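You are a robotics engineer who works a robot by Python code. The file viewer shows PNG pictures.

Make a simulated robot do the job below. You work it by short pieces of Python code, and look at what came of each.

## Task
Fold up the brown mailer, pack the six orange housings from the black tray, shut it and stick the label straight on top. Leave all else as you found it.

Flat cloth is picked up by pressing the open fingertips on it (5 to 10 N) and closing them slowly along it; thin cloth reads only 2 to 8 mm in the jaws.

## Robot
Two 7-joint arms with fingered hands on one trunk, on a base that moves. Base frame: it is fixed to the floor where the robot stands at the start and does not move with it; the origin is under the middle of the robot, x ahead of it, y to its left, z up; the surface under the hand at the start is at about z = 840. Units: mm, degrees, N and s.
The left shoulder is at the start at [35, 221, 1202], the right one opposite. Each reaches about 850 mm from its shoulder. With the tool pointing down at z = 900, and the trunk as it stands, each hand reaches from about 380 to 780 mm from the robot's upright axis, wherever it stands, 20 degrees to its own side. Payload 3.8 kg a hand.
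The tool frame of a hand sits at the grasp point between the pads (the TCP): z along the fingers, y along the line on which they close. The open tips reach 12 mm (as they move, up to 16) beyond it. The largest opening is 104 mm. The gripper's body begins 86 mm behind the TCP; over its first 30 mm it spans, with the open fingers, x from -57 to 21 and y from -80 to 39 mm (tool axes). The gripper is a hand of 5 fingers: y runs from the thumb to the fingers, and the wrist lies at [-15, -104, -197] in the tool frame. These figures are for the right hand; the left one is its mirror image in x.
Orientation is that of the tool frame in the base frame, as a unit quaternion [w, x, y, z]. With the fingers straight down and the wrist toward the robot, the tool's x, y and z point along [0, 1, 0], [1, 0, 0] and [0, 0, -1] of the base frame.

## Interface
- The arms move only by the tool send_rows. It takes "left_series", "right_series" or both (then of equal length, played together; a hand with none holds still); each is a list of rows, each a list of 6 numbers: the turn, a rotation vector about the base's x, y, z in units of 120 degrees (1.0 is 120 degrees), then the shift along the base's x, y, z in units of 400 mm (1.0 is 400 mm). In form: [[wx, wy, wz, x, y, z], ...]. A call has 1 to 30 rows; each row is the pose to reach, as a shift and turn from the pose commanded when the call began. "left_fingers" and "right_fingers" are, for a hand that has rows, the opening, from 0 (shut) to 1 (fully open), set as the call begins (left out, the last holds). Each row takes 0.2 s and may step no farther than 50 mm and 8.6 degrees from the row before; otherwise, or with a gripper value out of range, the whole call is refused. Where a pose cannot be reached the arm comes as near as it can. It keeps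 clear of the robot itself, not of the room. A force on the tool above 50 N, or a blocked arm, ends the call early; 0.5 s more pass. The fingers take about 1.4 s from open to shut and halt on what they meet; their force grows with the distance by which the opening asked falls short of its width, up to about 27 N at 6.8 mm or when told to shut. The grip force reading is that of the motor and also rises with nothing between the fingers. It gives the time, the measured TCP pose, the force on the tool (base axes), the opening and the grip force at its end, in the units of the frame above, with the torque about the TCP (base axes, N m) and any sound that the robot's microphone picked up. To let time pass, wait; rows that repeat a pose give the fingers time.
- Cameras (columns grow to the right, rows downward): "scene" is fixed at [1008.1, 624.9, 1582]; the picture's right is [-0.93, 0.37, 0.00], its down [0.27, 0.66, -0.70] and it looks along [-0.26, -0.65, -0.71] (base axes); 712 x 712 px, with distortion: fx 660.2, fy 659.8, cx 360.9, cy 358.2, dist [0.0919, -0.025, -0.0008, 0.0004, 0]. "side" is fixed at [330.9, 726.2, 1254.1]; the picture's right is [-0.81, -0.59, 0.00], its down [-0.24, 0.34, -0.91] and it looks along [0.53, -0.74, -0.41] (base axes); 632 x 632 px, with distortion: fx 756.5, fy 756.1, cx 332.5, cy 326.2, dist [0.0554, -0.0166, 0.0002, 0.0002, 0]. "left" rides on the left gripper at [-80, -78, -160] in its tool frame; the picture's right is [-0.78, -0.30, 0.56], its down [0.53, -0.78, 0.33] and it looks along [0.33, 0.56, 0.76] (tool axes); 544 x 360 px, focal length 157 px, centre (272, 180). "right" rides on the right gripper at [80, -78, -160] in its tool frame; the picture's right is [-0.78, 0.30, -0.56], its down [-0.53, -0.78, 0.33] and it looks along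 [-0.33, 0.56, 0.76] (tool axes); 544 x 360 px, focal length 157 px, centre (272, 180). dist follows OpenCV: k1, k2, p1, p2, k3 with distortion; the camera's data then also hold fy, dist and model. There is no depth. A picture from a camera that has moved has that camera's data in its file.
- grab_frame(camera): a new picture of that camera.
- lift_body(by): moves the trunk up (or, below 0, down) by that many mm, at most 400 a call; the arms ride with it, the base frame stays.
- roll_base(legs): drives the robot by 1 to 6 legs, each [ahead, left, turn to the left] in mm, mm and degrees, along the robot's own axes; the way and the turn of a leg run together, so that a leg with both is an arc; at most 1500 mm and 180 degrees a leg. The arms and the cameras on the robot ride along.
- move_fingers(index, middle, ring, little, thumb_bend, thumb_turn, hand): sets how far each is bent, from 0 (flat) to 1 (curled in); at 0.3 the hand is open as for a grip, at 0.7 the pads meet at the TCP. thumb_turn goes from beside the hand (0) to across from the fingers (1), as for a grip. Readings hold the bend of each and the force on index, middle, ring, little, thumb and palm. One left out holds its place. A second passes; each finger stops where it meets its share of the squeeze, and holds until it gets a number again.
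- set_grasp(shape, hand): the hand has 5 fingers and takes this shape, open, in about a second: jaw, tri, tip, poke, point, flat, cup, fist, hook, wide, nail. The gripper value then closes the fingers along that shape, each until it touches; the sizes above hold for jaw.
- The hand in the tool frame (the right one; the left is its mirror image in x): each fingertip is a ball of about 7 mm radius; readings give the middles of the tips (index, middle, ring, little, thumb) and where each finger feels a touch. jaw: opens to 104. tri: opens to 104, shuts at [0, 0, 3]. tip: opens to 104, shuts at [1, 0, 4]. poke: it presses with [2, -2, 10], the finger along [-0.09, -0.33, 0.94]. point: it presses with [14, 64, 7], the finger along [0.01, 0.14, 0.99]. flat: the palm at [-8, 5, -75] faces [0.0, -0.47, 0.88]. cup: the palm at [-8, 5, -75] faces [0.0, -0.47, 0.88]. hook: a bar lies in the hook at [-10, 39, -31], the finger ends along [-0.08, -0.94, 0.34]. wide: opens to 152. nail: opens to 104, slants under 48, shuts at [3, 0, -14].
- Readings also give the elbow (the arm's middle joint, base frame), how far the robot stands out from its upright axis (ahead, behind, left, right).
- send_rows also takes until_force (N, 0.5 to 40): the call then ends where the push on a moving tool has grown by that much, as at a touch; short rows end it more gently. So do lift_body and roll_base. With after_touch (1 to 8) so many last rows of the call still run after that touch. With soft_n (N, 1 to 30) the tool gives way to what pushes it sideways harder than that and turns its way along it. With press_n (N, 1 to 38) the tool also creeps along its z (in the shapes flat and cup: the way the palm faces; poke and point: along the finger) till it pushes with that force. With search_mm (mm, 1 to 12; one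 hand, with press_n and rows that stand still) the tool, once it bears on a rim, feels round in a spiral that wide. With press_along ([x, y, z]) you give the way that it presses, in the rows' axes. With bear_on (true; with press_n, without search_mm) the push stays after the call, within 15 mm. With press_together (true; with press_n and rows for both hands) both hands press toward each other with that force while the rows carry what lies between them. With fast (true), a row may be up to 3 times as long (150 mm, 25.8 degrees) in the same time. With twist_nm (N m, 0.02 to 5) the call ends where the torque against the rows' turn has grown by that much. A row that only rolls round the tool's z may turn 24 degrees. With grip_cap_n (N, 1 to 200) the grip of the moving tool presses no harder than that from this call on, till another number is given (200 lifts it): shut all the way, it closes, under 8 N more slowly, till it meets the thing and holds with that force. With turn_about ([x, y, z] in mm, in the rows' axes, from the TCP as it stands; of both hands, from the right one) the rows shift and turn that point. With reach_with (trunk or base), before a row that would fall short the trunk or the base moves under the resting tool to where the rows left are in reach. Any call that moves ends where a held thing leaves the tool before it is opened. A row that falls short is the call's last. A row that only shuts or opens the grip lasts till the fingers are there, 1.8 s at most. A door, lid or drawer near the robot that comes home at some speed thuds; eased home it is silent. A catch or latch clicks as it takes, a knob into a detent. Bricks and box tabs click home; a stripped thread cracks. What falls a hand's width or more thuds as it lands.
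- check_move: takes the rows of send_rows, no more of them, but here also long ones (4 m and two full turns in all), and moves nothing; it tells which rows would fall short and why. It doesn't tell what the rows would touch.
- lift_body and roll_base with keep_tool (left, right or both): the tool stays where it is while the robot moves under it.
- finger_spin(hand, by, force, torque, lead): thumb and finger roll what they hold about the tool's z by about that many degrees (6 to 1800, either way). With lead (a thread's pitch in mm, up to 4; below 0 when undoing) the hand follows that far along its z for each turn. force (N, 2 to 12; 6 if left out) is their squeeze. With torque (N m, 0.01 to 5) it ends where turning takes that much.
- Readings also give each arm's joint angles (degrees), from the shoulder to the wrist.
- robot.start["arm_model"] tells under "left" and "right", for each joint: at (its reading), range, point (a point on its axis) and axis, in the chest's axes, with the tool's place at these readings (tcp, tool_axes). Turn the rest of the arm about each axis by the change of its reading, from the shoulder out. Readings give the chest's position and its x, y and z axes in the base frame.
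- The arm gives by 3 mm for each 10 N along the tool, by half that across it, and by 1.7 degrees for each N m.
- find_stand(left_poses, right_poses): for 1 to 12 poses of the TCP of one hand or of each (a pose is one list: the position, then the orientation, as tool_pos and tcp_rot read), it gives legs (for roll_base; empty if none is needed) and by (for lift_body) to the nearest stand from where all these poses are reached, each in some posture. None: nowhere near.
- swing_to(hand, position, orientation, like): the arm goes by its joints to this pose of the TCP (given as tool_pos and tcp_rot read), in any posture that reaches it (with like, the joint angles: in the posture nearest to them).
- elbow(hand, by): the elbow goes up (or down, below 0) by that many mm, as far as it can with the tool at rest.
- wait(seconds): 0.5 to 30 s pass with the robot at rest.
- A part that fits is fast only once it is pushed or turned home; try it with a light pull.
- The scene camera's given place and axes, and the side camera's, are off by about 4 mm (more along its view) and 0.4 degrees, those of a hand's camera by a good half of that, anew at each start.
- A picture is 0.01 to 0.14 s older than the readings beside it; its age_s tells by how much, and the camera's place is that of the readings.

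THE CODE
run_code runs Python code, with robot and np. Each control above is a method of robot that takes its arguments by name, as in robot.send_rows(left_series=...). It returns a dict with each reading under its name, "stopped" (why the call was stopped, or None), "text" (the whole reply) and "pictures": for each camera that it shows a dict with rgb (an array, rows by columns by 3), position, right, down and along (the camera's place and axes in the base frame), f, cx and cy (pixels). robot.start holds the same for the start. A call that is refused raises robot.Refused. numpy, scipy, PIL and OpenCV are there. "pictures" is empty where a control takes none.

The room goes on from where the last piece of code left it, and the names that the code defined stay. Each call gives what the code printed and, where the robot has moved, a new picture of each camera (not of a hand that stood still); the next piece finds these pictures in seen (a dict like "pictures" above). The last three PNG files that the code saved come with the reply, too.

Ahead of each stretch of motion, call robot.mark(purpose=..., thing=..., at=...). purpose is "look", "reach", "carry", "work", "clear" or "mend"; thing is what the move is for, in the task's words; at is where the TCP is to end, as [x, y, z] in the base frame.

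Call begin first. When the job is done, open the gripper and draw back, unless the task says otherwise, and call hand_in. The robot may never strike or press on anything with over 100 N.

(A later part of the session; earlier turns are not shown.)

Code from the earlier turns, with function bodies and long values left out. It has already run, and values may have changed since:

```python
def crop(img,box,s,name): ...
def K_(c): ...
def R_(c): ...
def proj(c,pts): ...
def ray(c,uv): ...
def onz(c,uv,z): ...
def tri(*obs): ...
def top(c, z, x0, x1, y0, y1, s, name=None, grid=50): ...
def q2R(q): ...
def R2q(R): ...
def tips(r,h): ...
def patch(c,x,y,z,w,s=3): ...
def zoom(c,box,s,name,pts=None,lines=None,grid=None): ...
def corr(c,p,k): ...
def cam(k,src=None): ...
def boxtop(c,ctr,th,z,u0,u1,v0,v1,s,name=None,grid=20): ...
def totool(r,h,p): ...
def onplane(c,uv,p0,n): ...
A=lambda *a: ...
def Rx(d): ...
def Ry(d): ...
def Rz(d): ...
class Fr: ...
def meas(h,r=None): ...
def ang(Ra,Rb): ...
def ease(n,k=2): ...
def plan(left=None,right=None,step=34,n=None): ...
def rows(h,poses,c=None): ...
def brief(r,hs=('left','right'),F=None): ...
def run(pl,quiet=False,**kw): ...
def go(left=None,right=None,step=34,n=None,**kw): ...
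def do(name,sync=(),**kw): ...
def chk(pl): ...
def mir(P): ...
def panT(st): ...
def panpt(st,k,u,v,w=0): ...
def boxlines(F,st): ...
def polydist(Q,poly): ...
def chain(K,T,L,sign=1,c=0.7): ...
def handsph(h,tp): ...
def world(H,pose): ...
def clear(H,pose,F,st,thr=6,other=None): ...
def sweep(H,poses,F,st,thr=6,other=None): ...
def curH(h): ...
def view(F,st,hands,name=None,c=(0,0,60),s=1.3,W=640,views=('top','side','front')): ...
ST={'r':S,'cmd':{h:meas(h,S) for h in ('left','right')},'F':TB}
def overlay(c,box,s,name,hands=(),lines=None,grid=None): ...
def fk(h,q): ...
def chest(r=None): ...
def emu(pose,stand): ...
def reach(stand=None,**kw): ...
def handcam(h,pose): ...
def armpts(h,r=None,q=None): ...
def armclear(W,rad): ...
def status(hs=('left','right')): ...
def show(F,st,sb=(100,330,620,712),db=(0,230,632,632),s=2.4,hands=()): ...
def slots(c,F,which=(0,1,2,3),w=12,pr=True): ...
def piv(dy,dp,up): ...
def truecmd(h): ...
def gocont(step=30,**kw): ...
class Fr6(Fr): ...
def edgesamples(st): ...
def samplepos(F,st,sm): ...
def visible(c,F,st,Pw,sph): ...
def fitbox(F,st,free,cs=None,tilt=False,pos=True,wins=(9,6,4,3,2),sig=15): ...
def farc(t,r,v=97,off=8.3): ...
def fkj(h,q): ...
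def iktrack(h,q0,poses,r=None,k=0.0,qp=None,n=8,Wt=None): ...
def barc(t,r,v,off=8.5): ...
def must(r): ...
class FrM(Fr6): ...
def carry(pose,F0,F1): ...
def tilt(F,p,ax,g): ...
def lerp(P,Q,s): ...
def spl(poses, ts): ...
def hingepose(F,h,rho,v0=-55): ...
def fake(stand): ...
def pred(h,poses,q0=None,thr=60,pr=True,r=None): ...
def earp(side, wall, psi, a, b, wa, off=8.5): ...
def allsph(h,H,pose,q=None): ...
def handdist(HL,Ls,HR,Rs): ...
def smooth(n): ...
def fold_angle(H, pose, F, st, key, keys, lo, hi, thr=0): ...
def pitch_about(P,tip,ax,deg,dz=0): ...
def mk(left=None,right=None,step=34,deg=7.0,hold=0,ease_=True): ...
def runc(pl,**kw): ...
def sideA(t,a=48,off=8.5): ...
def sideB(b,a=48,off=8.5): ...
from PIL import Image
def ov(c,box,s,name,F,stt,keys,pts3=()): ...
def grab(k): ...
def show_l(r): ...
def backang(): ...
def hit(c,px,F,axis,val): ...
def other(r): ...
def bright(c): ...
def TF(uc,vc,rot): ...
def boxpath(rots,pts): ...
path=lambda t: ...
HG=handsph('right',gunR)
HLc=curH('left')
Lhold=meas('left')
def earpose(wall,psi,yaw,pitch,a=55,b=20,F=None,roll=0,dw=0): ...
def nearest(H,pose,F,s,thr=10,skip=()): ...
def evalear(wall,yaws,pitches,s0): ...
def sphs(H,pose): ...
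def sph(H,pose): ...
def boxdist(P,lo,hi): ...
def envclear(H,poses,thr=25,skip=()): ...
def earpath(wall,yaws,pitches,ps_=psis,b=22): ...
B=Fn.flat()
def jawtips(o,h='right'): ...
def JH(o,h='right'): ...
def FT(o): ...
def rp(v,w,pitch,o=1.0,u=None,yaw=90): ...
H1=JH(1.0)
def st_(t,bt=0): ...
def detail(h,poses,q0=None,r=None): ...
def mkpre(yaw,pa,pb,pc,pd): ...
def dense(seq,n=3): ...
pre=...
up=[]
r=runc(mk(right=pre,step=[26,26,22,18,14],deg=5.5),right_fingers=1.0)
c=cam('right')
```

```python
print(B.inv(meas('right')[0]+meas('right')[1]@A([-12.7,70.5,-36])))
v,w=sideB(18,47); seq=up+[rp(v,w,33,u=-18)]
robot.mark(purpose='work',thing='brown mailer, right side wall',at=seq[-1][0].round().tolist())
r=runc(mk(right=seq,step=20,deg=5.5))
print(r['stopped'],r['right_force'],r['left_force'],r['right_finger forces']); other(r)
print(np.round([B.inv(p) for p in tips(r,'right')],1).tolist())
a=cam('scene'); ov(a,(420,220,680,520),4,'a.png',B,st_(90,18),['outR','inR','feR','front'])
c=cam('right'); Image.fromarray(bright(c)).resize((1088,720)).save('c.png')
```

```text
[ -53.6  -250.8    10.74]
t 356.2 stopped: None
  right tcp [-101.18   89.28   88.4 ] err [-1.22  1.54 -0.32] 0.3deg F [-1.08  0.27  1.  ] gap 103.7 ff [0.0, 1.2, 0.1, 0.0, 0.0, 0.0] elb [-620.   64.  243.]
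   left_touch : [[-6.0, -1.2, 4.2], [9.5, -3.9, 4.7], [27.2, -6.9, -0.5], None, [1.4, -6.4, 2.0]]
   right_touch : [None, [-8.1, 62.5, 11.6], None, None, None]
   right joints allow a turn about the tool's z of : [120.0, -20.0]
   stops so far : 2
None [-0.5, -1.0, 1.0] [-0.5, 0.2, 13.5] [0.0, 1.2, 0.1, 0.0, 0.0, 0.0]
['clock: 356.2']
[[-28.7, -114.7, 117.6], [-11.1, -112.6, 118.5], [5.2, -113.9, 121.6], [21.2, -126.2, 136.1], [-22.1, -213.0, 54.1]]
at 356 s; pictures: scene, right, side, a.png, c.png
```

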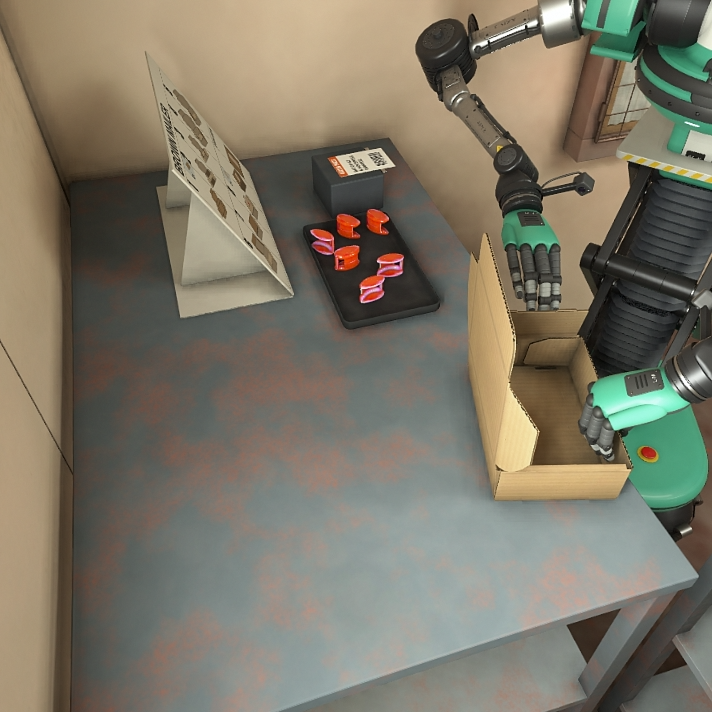

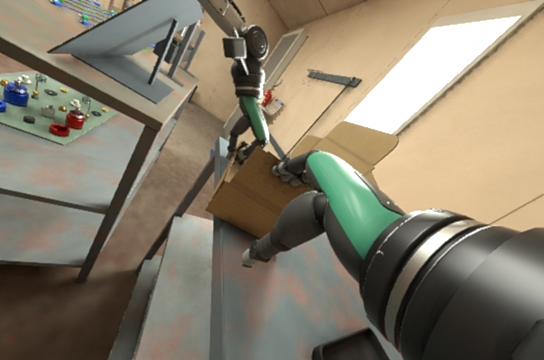

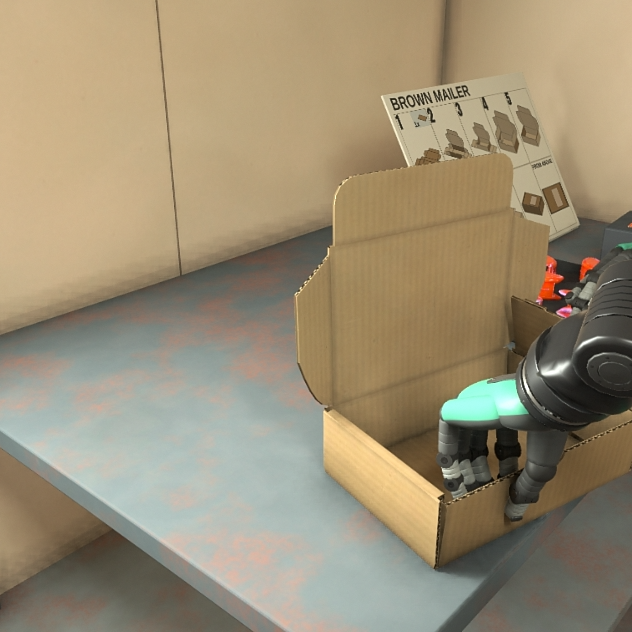

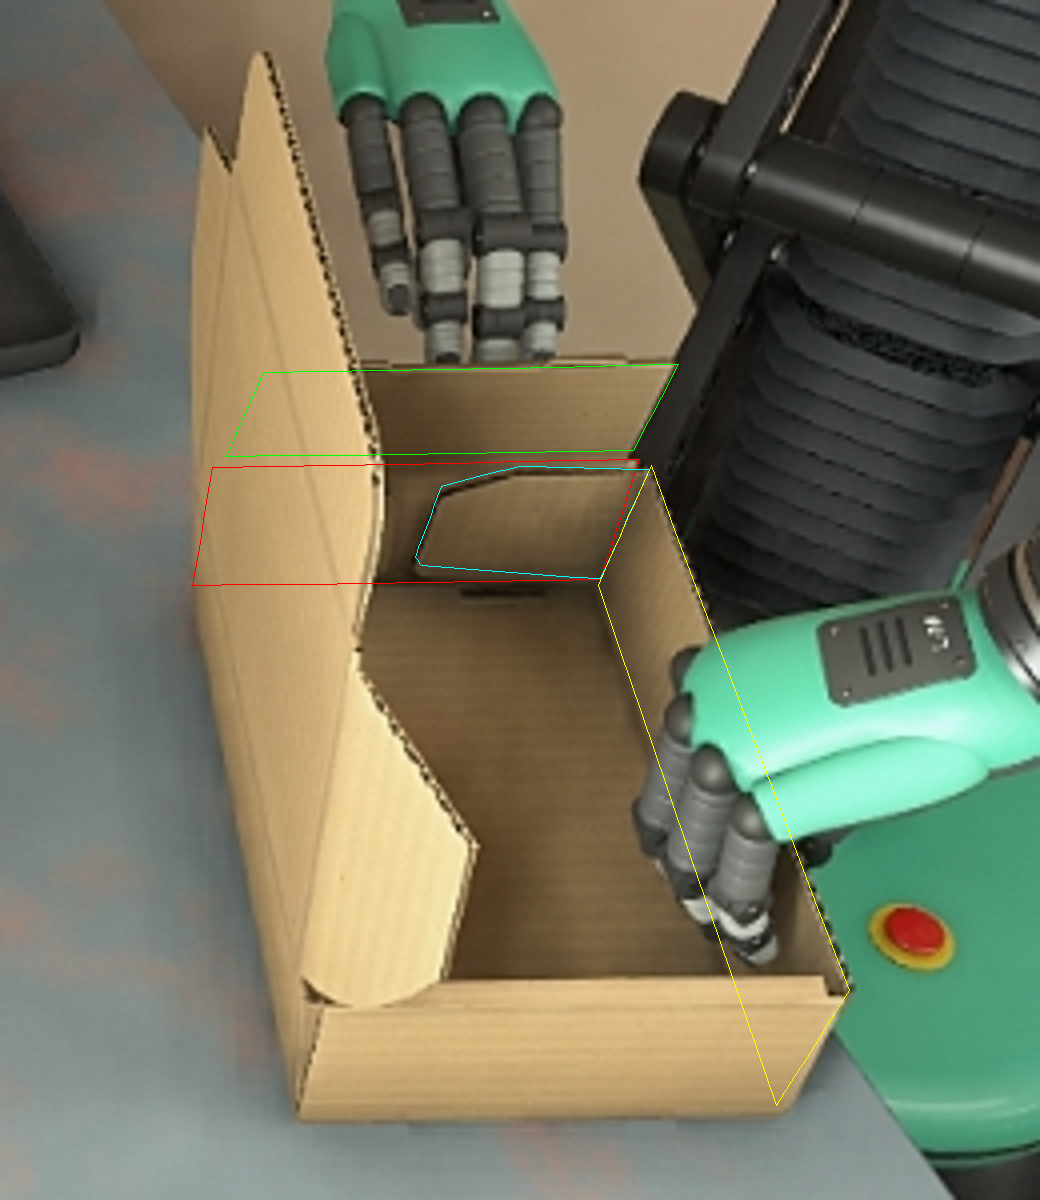

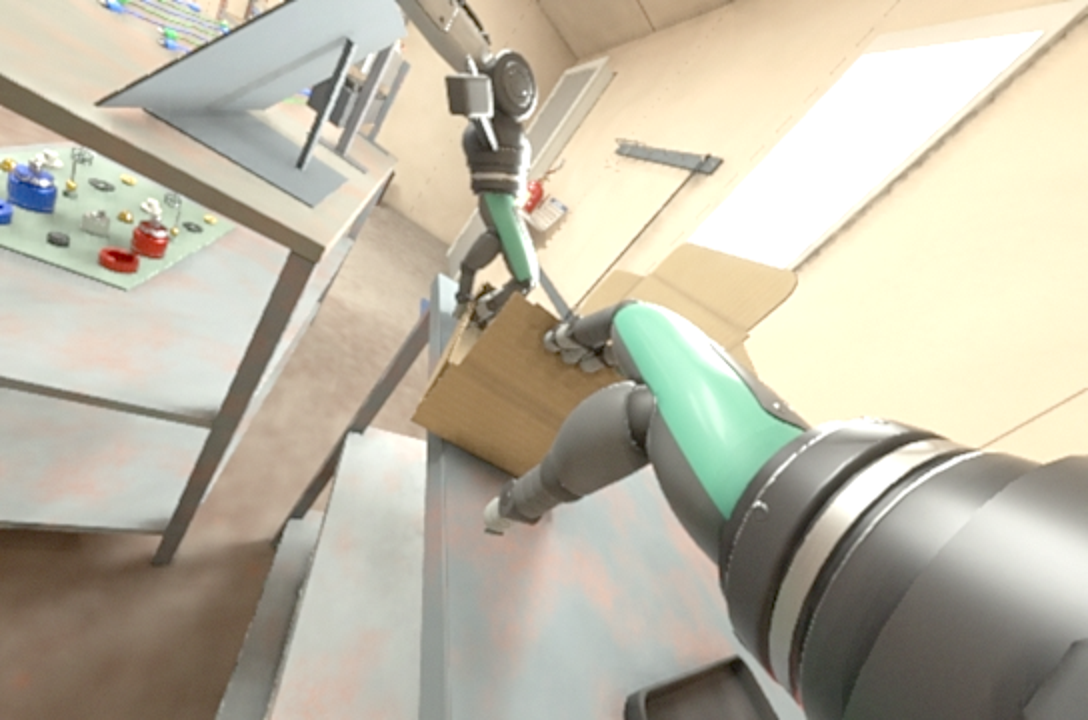

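```python
B=Fr(*(B.p([0,2,0])[:2]),B.th,842) if False else B
H48=JH(0.48)
dv=-2.0   # the true box lies about 2 mm further +v
seqB=[]
for bt,pi_,u in [(32,28,-12),(48,22,-6),(70,14,-2),(95,6,0),(110,2,0),(125,0,0)]:
    v,w=sideB(bt,47); p=rp(v+dv,w,pi_,o=0.48,u=u); seqB.append(p)
    print(bt,round(v),round(w),nearest(H48,p,B,st_(90,bt),thr=10))
print(handdist(HLc,[Lhold]*len(seqB),H48,seqB))
pred('right',seqB)
pl=mk(right=seqB,step=[22,18,16,14,10,8],deg=5); print(len(pl['right']))
print([np.round(B.inv(p[0]+p[1]@FT(0.48))).tolist() for p in pl['right']])
```

```text
32 99 115 {'indexD-inR': -0.9, 'middleD-inR': -1.3, 'ringD-inR': 1.7}
48 87 108 {'indexD-inR': -0.5, 'middleD-inR': -0.9, 'ringD-inR': 2.5}
70 74 93 {'indexD-inR': 0.2, 'middleD-inR': -0.3, 'ringD-inR': 3.6}
95 67 73 {'thumbD-outR': 2.2, 'thumbD-brR': 2.2, 'indexD-inR': 1.1, 'middleD-inR': 0.6, 'ringD-inR': 4.7, 'thumbD-inR': 6.3}
110 67 60 {'thumbD-feR': 4.7, 'thumbD-outR': 2.0, 'thumbD-brR': 3.4, 'indexD-inR': 1.5, 'middleD-inR': 1.1, 'ringD-inR': 5.2, 'thumbD-inR': 9.4}
125 70 47 {'thumbD-feR': 5.7, 'thumbD-outR': 5.3, 'indexD-inR': 2.0, 'middleD-inR': 1.6, 'ringD-inR': 5.4}
[105, 95, 84, 75, 73, 76]
  right q_end [76, 38, -83, 91, 62, -50, 22] margin [94, 61, 64, 29, 102, 65, 128] {}
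11
[[-17.0, -126.0, 105.0], [-14.0, -111.0, 110.0], [-11.0, -94.0, 113.0], [-6.0, -85.0, 108.0], [-4.0, -77.0, 99.0], [-2.0, -71.0, 90.0], [-1.0, -66.0, 78.0], [-0.0, -64.0, 67.0], [-0.0, -65.0, 57.0], [0.0, -67.0, 50.0], [0.0, -68.0, 47.0]]
at 356 s; pictures: none, as the robot has not moved
```

```python
robot.mark(purpose='work',thing='brown mailer, right side wall',at=seqB[-1][0].round().tolist())
r=must(runc(mk(right=seqB[:3],step=[22,18,16],deg=5),right_fingers=0.48))
r=runc(mk(right=seqB[3:],step=8,deg=4),until_force=14)
print(r['stopped'],r['right_force'],r['left_force'],r['right_finger forces']); other(r)
print(np.round([B.inv(p) for p in tips(r,'right')],1).tolist())
a=cam('scene'); ov(a,(420,220,680,520),4,'a.png',B,st_(90,125),['outR','inR','front'])
c=cam('right'); Image.fromarray(bright(c)).resize((1088,720)).save('c.png')
c=cam('left'); Image.fromarray(bright(c)).resize((1088,720)).save('d.png')
```

```text
t 358.0 stopped: None
  right tcp [-45.68  63.64  90.6 ] err [-1.77  0.09  1.26] 0.5deg F [-1.32 -0.5   1.5 ] gap 47.5 ff [1.7, 0.5, 0.0, 0.0, 0.0, 0.0] elb [-523.   32.  284.]
   left_touch : [[-6.3, -0.8, 4.0], [9.9, -3.6, 4.3], [25.0, -7.4, 0.4], None, [0.5, -6.2, 2.6]]
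   right_touch : [[9.8, 33.2, 11.7], [-7.3, 30.5, 12.4], None, None, None]
   right joints allow a turn about the tool's z of : [160.0, -170.0]
   stops so far : 2
t 360.1 stopped: None
  right tcp [-39.22  61.8   51.2 ] err [1.07 0.79 0.22] 0.2deg F [1.31 0.09 2.4 ] gap 48.9 ff [0.0, 2.6, 0.1, 0.0, 0.1, 0.0] elb [-475.   38.  288.]
   left_touch : [[-6.9, -1.2, 3.7], [8.8, -3.7, 4.0], [25.5, -7.1, -0.2], None, [0.1, -6.5, 1.6]]
   right_touch : [None, [-11.8, 30.2, 11.5], None, None, None]
   right joints allow a turn about the tool's z of : [140.0, -90.0]
   stops so far : 2
None [0.2, 1.3, 2.4] [-0.8, 0.7, 13.7] [0.0, 2.6, 0.1, 0.0, 0.1, 0.0]
['clock: 360.1']
[[-9.2, -66.8, 47.1], [7.6, -67.9, 47.8], [24.3, -66.6, 50.8], [38.1, -65.1, 63.7], [-2.7, -131.0, 47.5]]
at 360 s; pictures: scene, right, side, a.png, c.png, d.png
```

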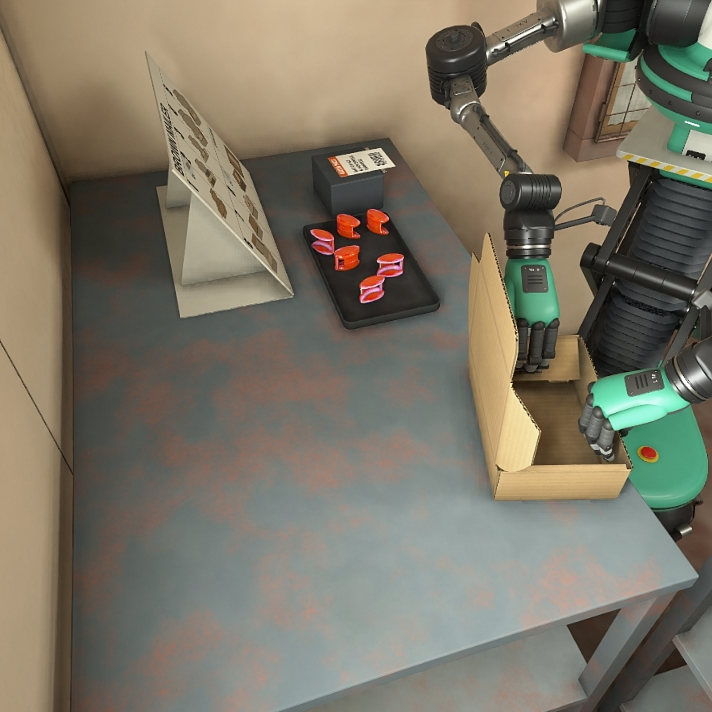

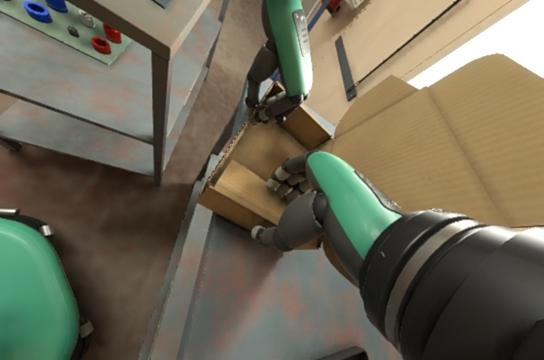

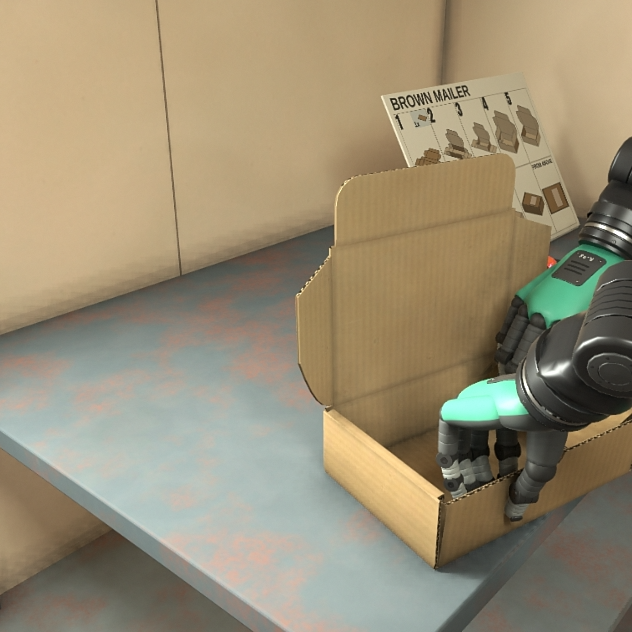

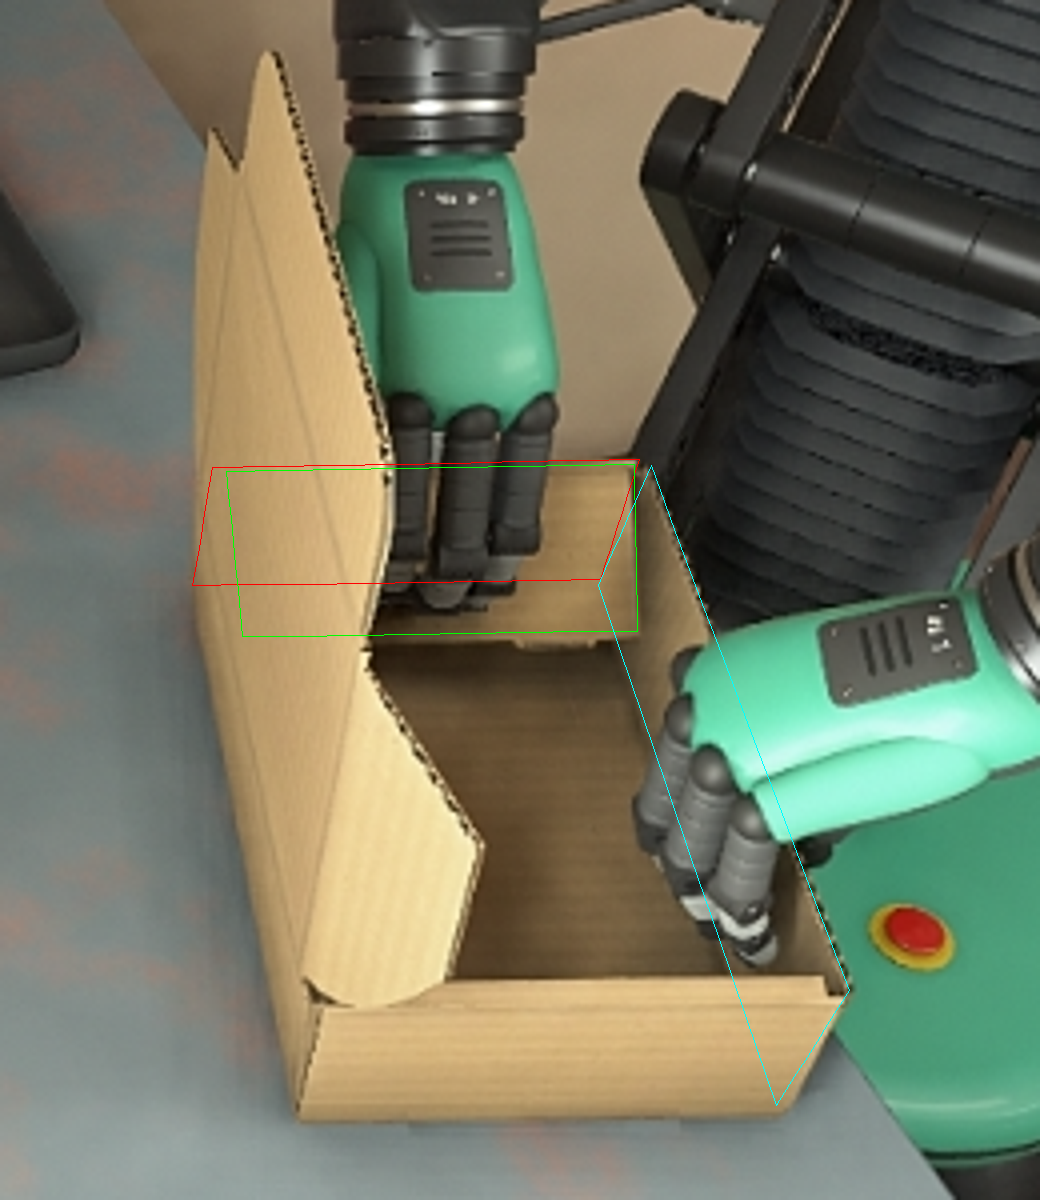

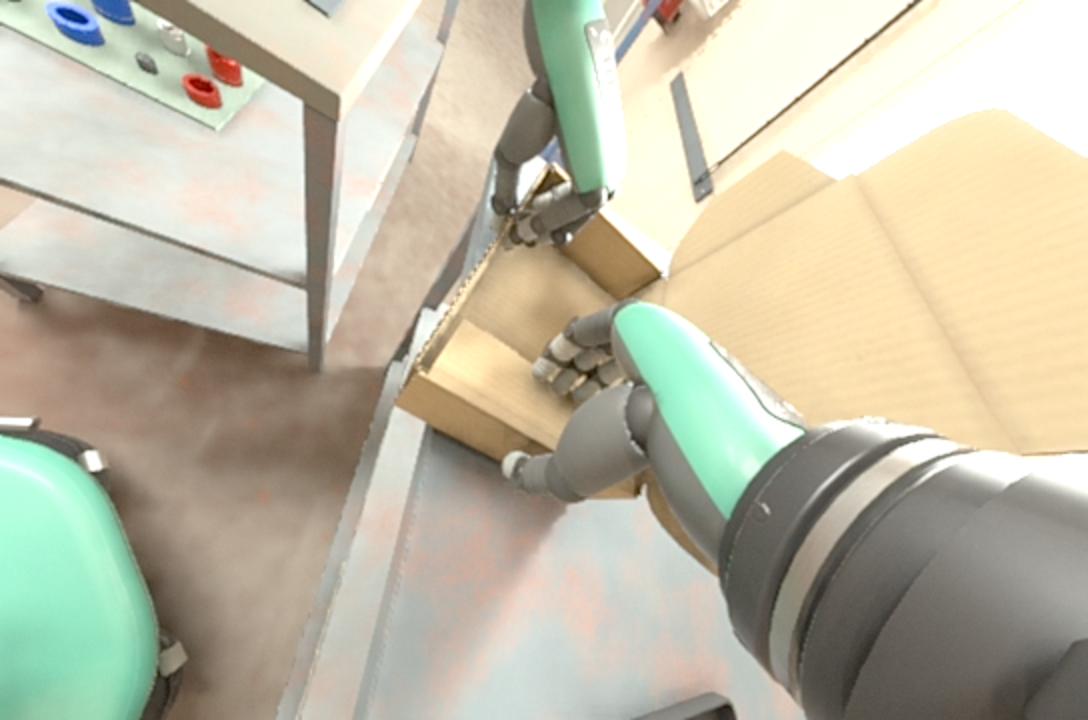

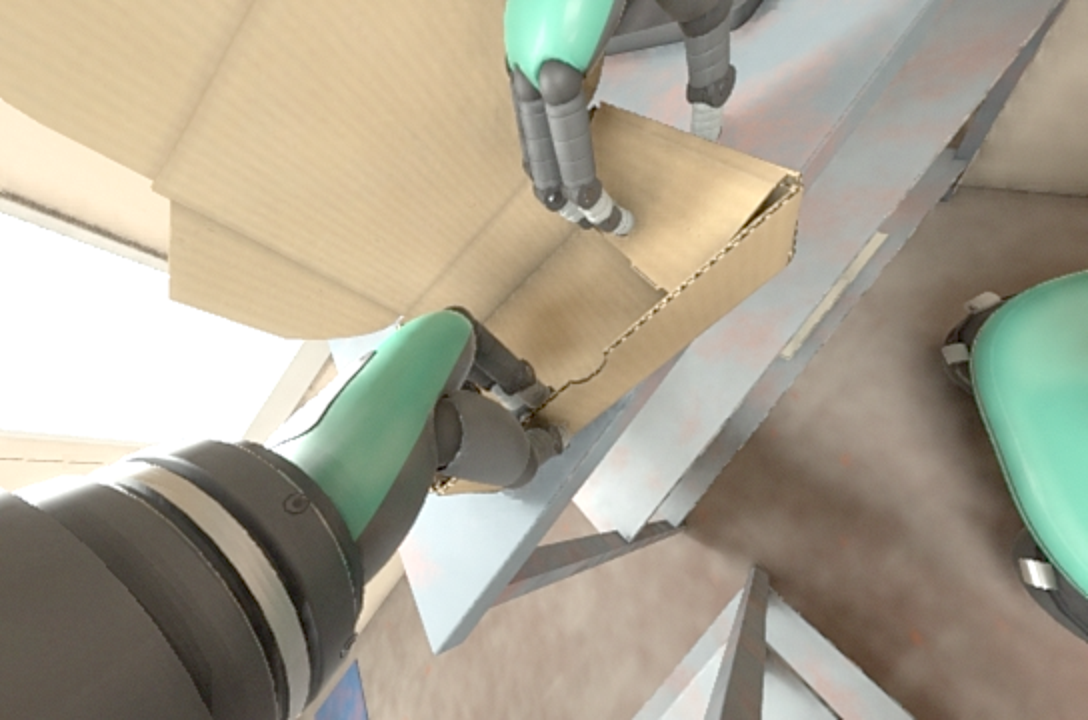

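```python
def show_r(r):
    print(r['stopped'],'F',r['right_force'],'ff',r['right_finger forces'],'gap',r['right_finger_gap'],'LF',r['left_force'],[ (k,v) for k,v in r.items() if 'sound' in k or 'hear' in k])
    print(np.round([B.inv(p) for p in tips(r,'right')],1)[[0,1,2,4]].tolist())
u0=0
s1=[rp(78,38,0,o=0.33),rp(79.5,28,0,o=0.33)]
r=runc(mk(right=s1,step=7,deg=4,ease_=False),until_force=14,right_fingers=0.33,quiet=True)
show_r(r)
if not r['stopped'] and max(r['right_finger forces'])<8:
    s2=[rp(97,24,0,o=0.12),rp(99,19.5,0,o=0.12)]
    r=runc(mk(right=s2,step=8,deg=4,ease_=False),until_force=16,right_fingers=0.12,quiet=True)
    show_r(r)
a=cam('scene'); ov(a,(420,220,680,520),4,'a.png',B,st_(90,175),['outR','inR','front'])
c=cam('right'); crop(bright(c),(170,130,350,280),5,'c.png')
c=cam('left'); crop(bright(c),(240,20,420,170),5,'d.png')
```

```text
None F [-0.6, -1.1, 4.7] ff [2.9, 0.1, 0.0, 0.0, 2.1, 0.1] gap 37.1 LF [0.6, 1.0, 13.6] []
[[-8.6, -80.7, 29.2], [9.0, -77.9, 29.7], [25.2, -81.2, 33.1], [-2.0, -127.8, 30.6]]
None F [0.1, 0.8, 7.3] ff [7.2, 1.4, 0.3, 0.0, 7.1, 0.0] gap 27.5 LF [0.9, 0.6, 13.7] []
[[-10.0, -93.4, 24.3], [7.8, -92.1, 25.1], [25.3, -92.1, 28.9], [-3.4, -126.4, 26.5]]
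at 362 s; pictures: scene, right, side, a.png, c.png, d.png
```

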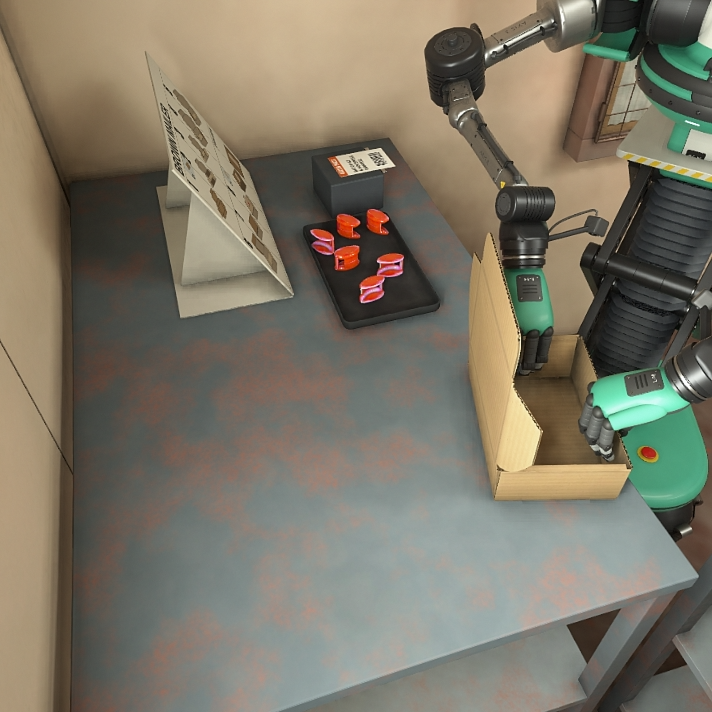

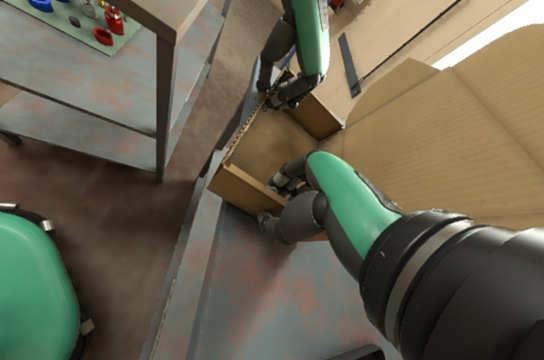

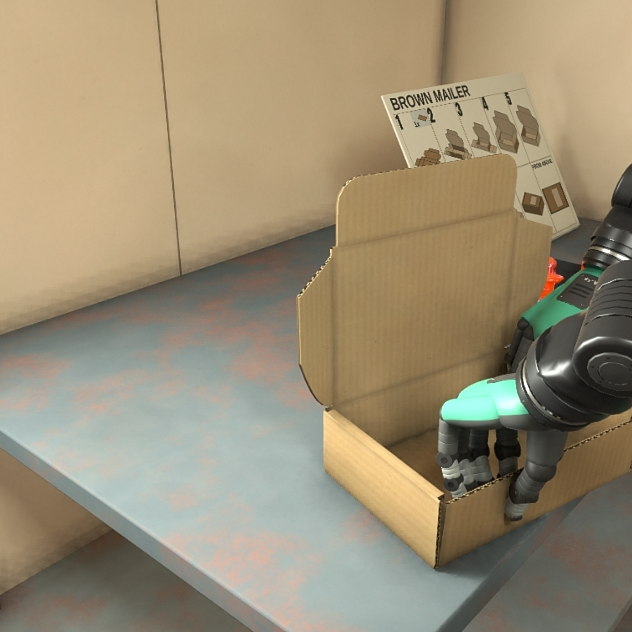

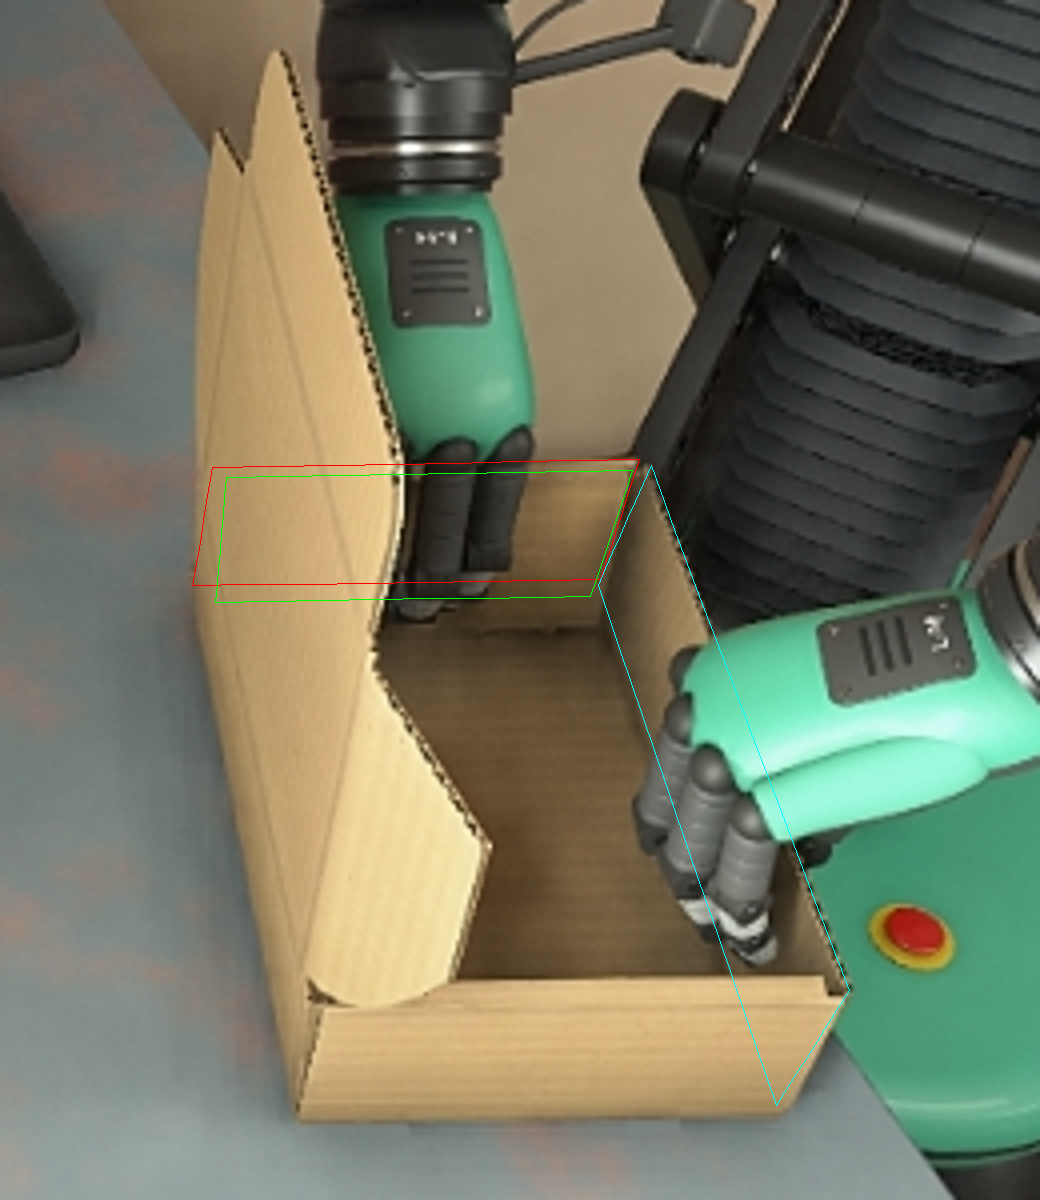

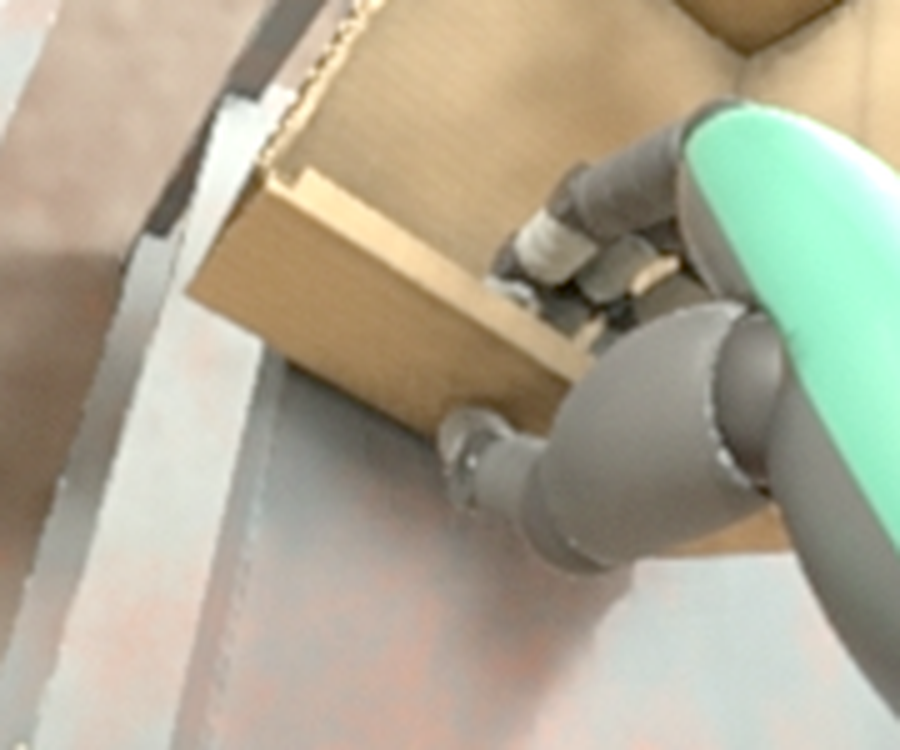

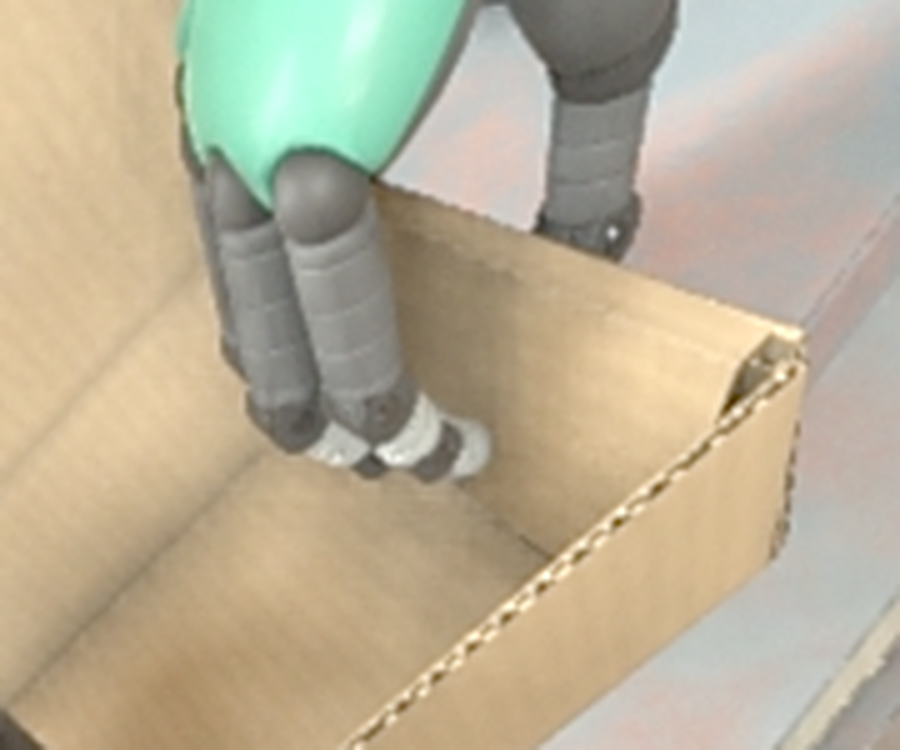

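```python
MTR=A([-2.5,0,3.5])
def mp(v,w,pitch=0,u=0,F=None): return (F or B).pose([u,-v,w],90,pitch,tip=MTR)
r=runc(mk(right=[mp(115,24.5,2),mp(117,24.5,5)],step=2,deg=2,ease_=False,hold=3),right_fingers=0.0,quiet=True)
show_r(r); other(r)
a=cam('scene'); ov(a,(480,300,620,420),7,'a.png',B,st_(90,180),[])
c=cam('right'); crop(bright(c),(170,130,350,280),5,'c.png')
c=cam('left'); crop(bright(c),(240,20,420,170),5,'d.png')
```

```text
None F [0.2, -1.7, -1.7] ff [11.6, 4.4, 0.8, 1.6, 19.9, 0.0] gap 12.3 LF [-0.7, 1.2, 14.1] []
[[-10.9, -107.5, 25.8], [7.3, -106.1, 27.5], [23.0, -105.3, 29.6], [-3.7, -125.6, 27.1]]
['clock: 364.5']
at 364 s; pictures: scene, right, side, a.png, c.png, d.png
```

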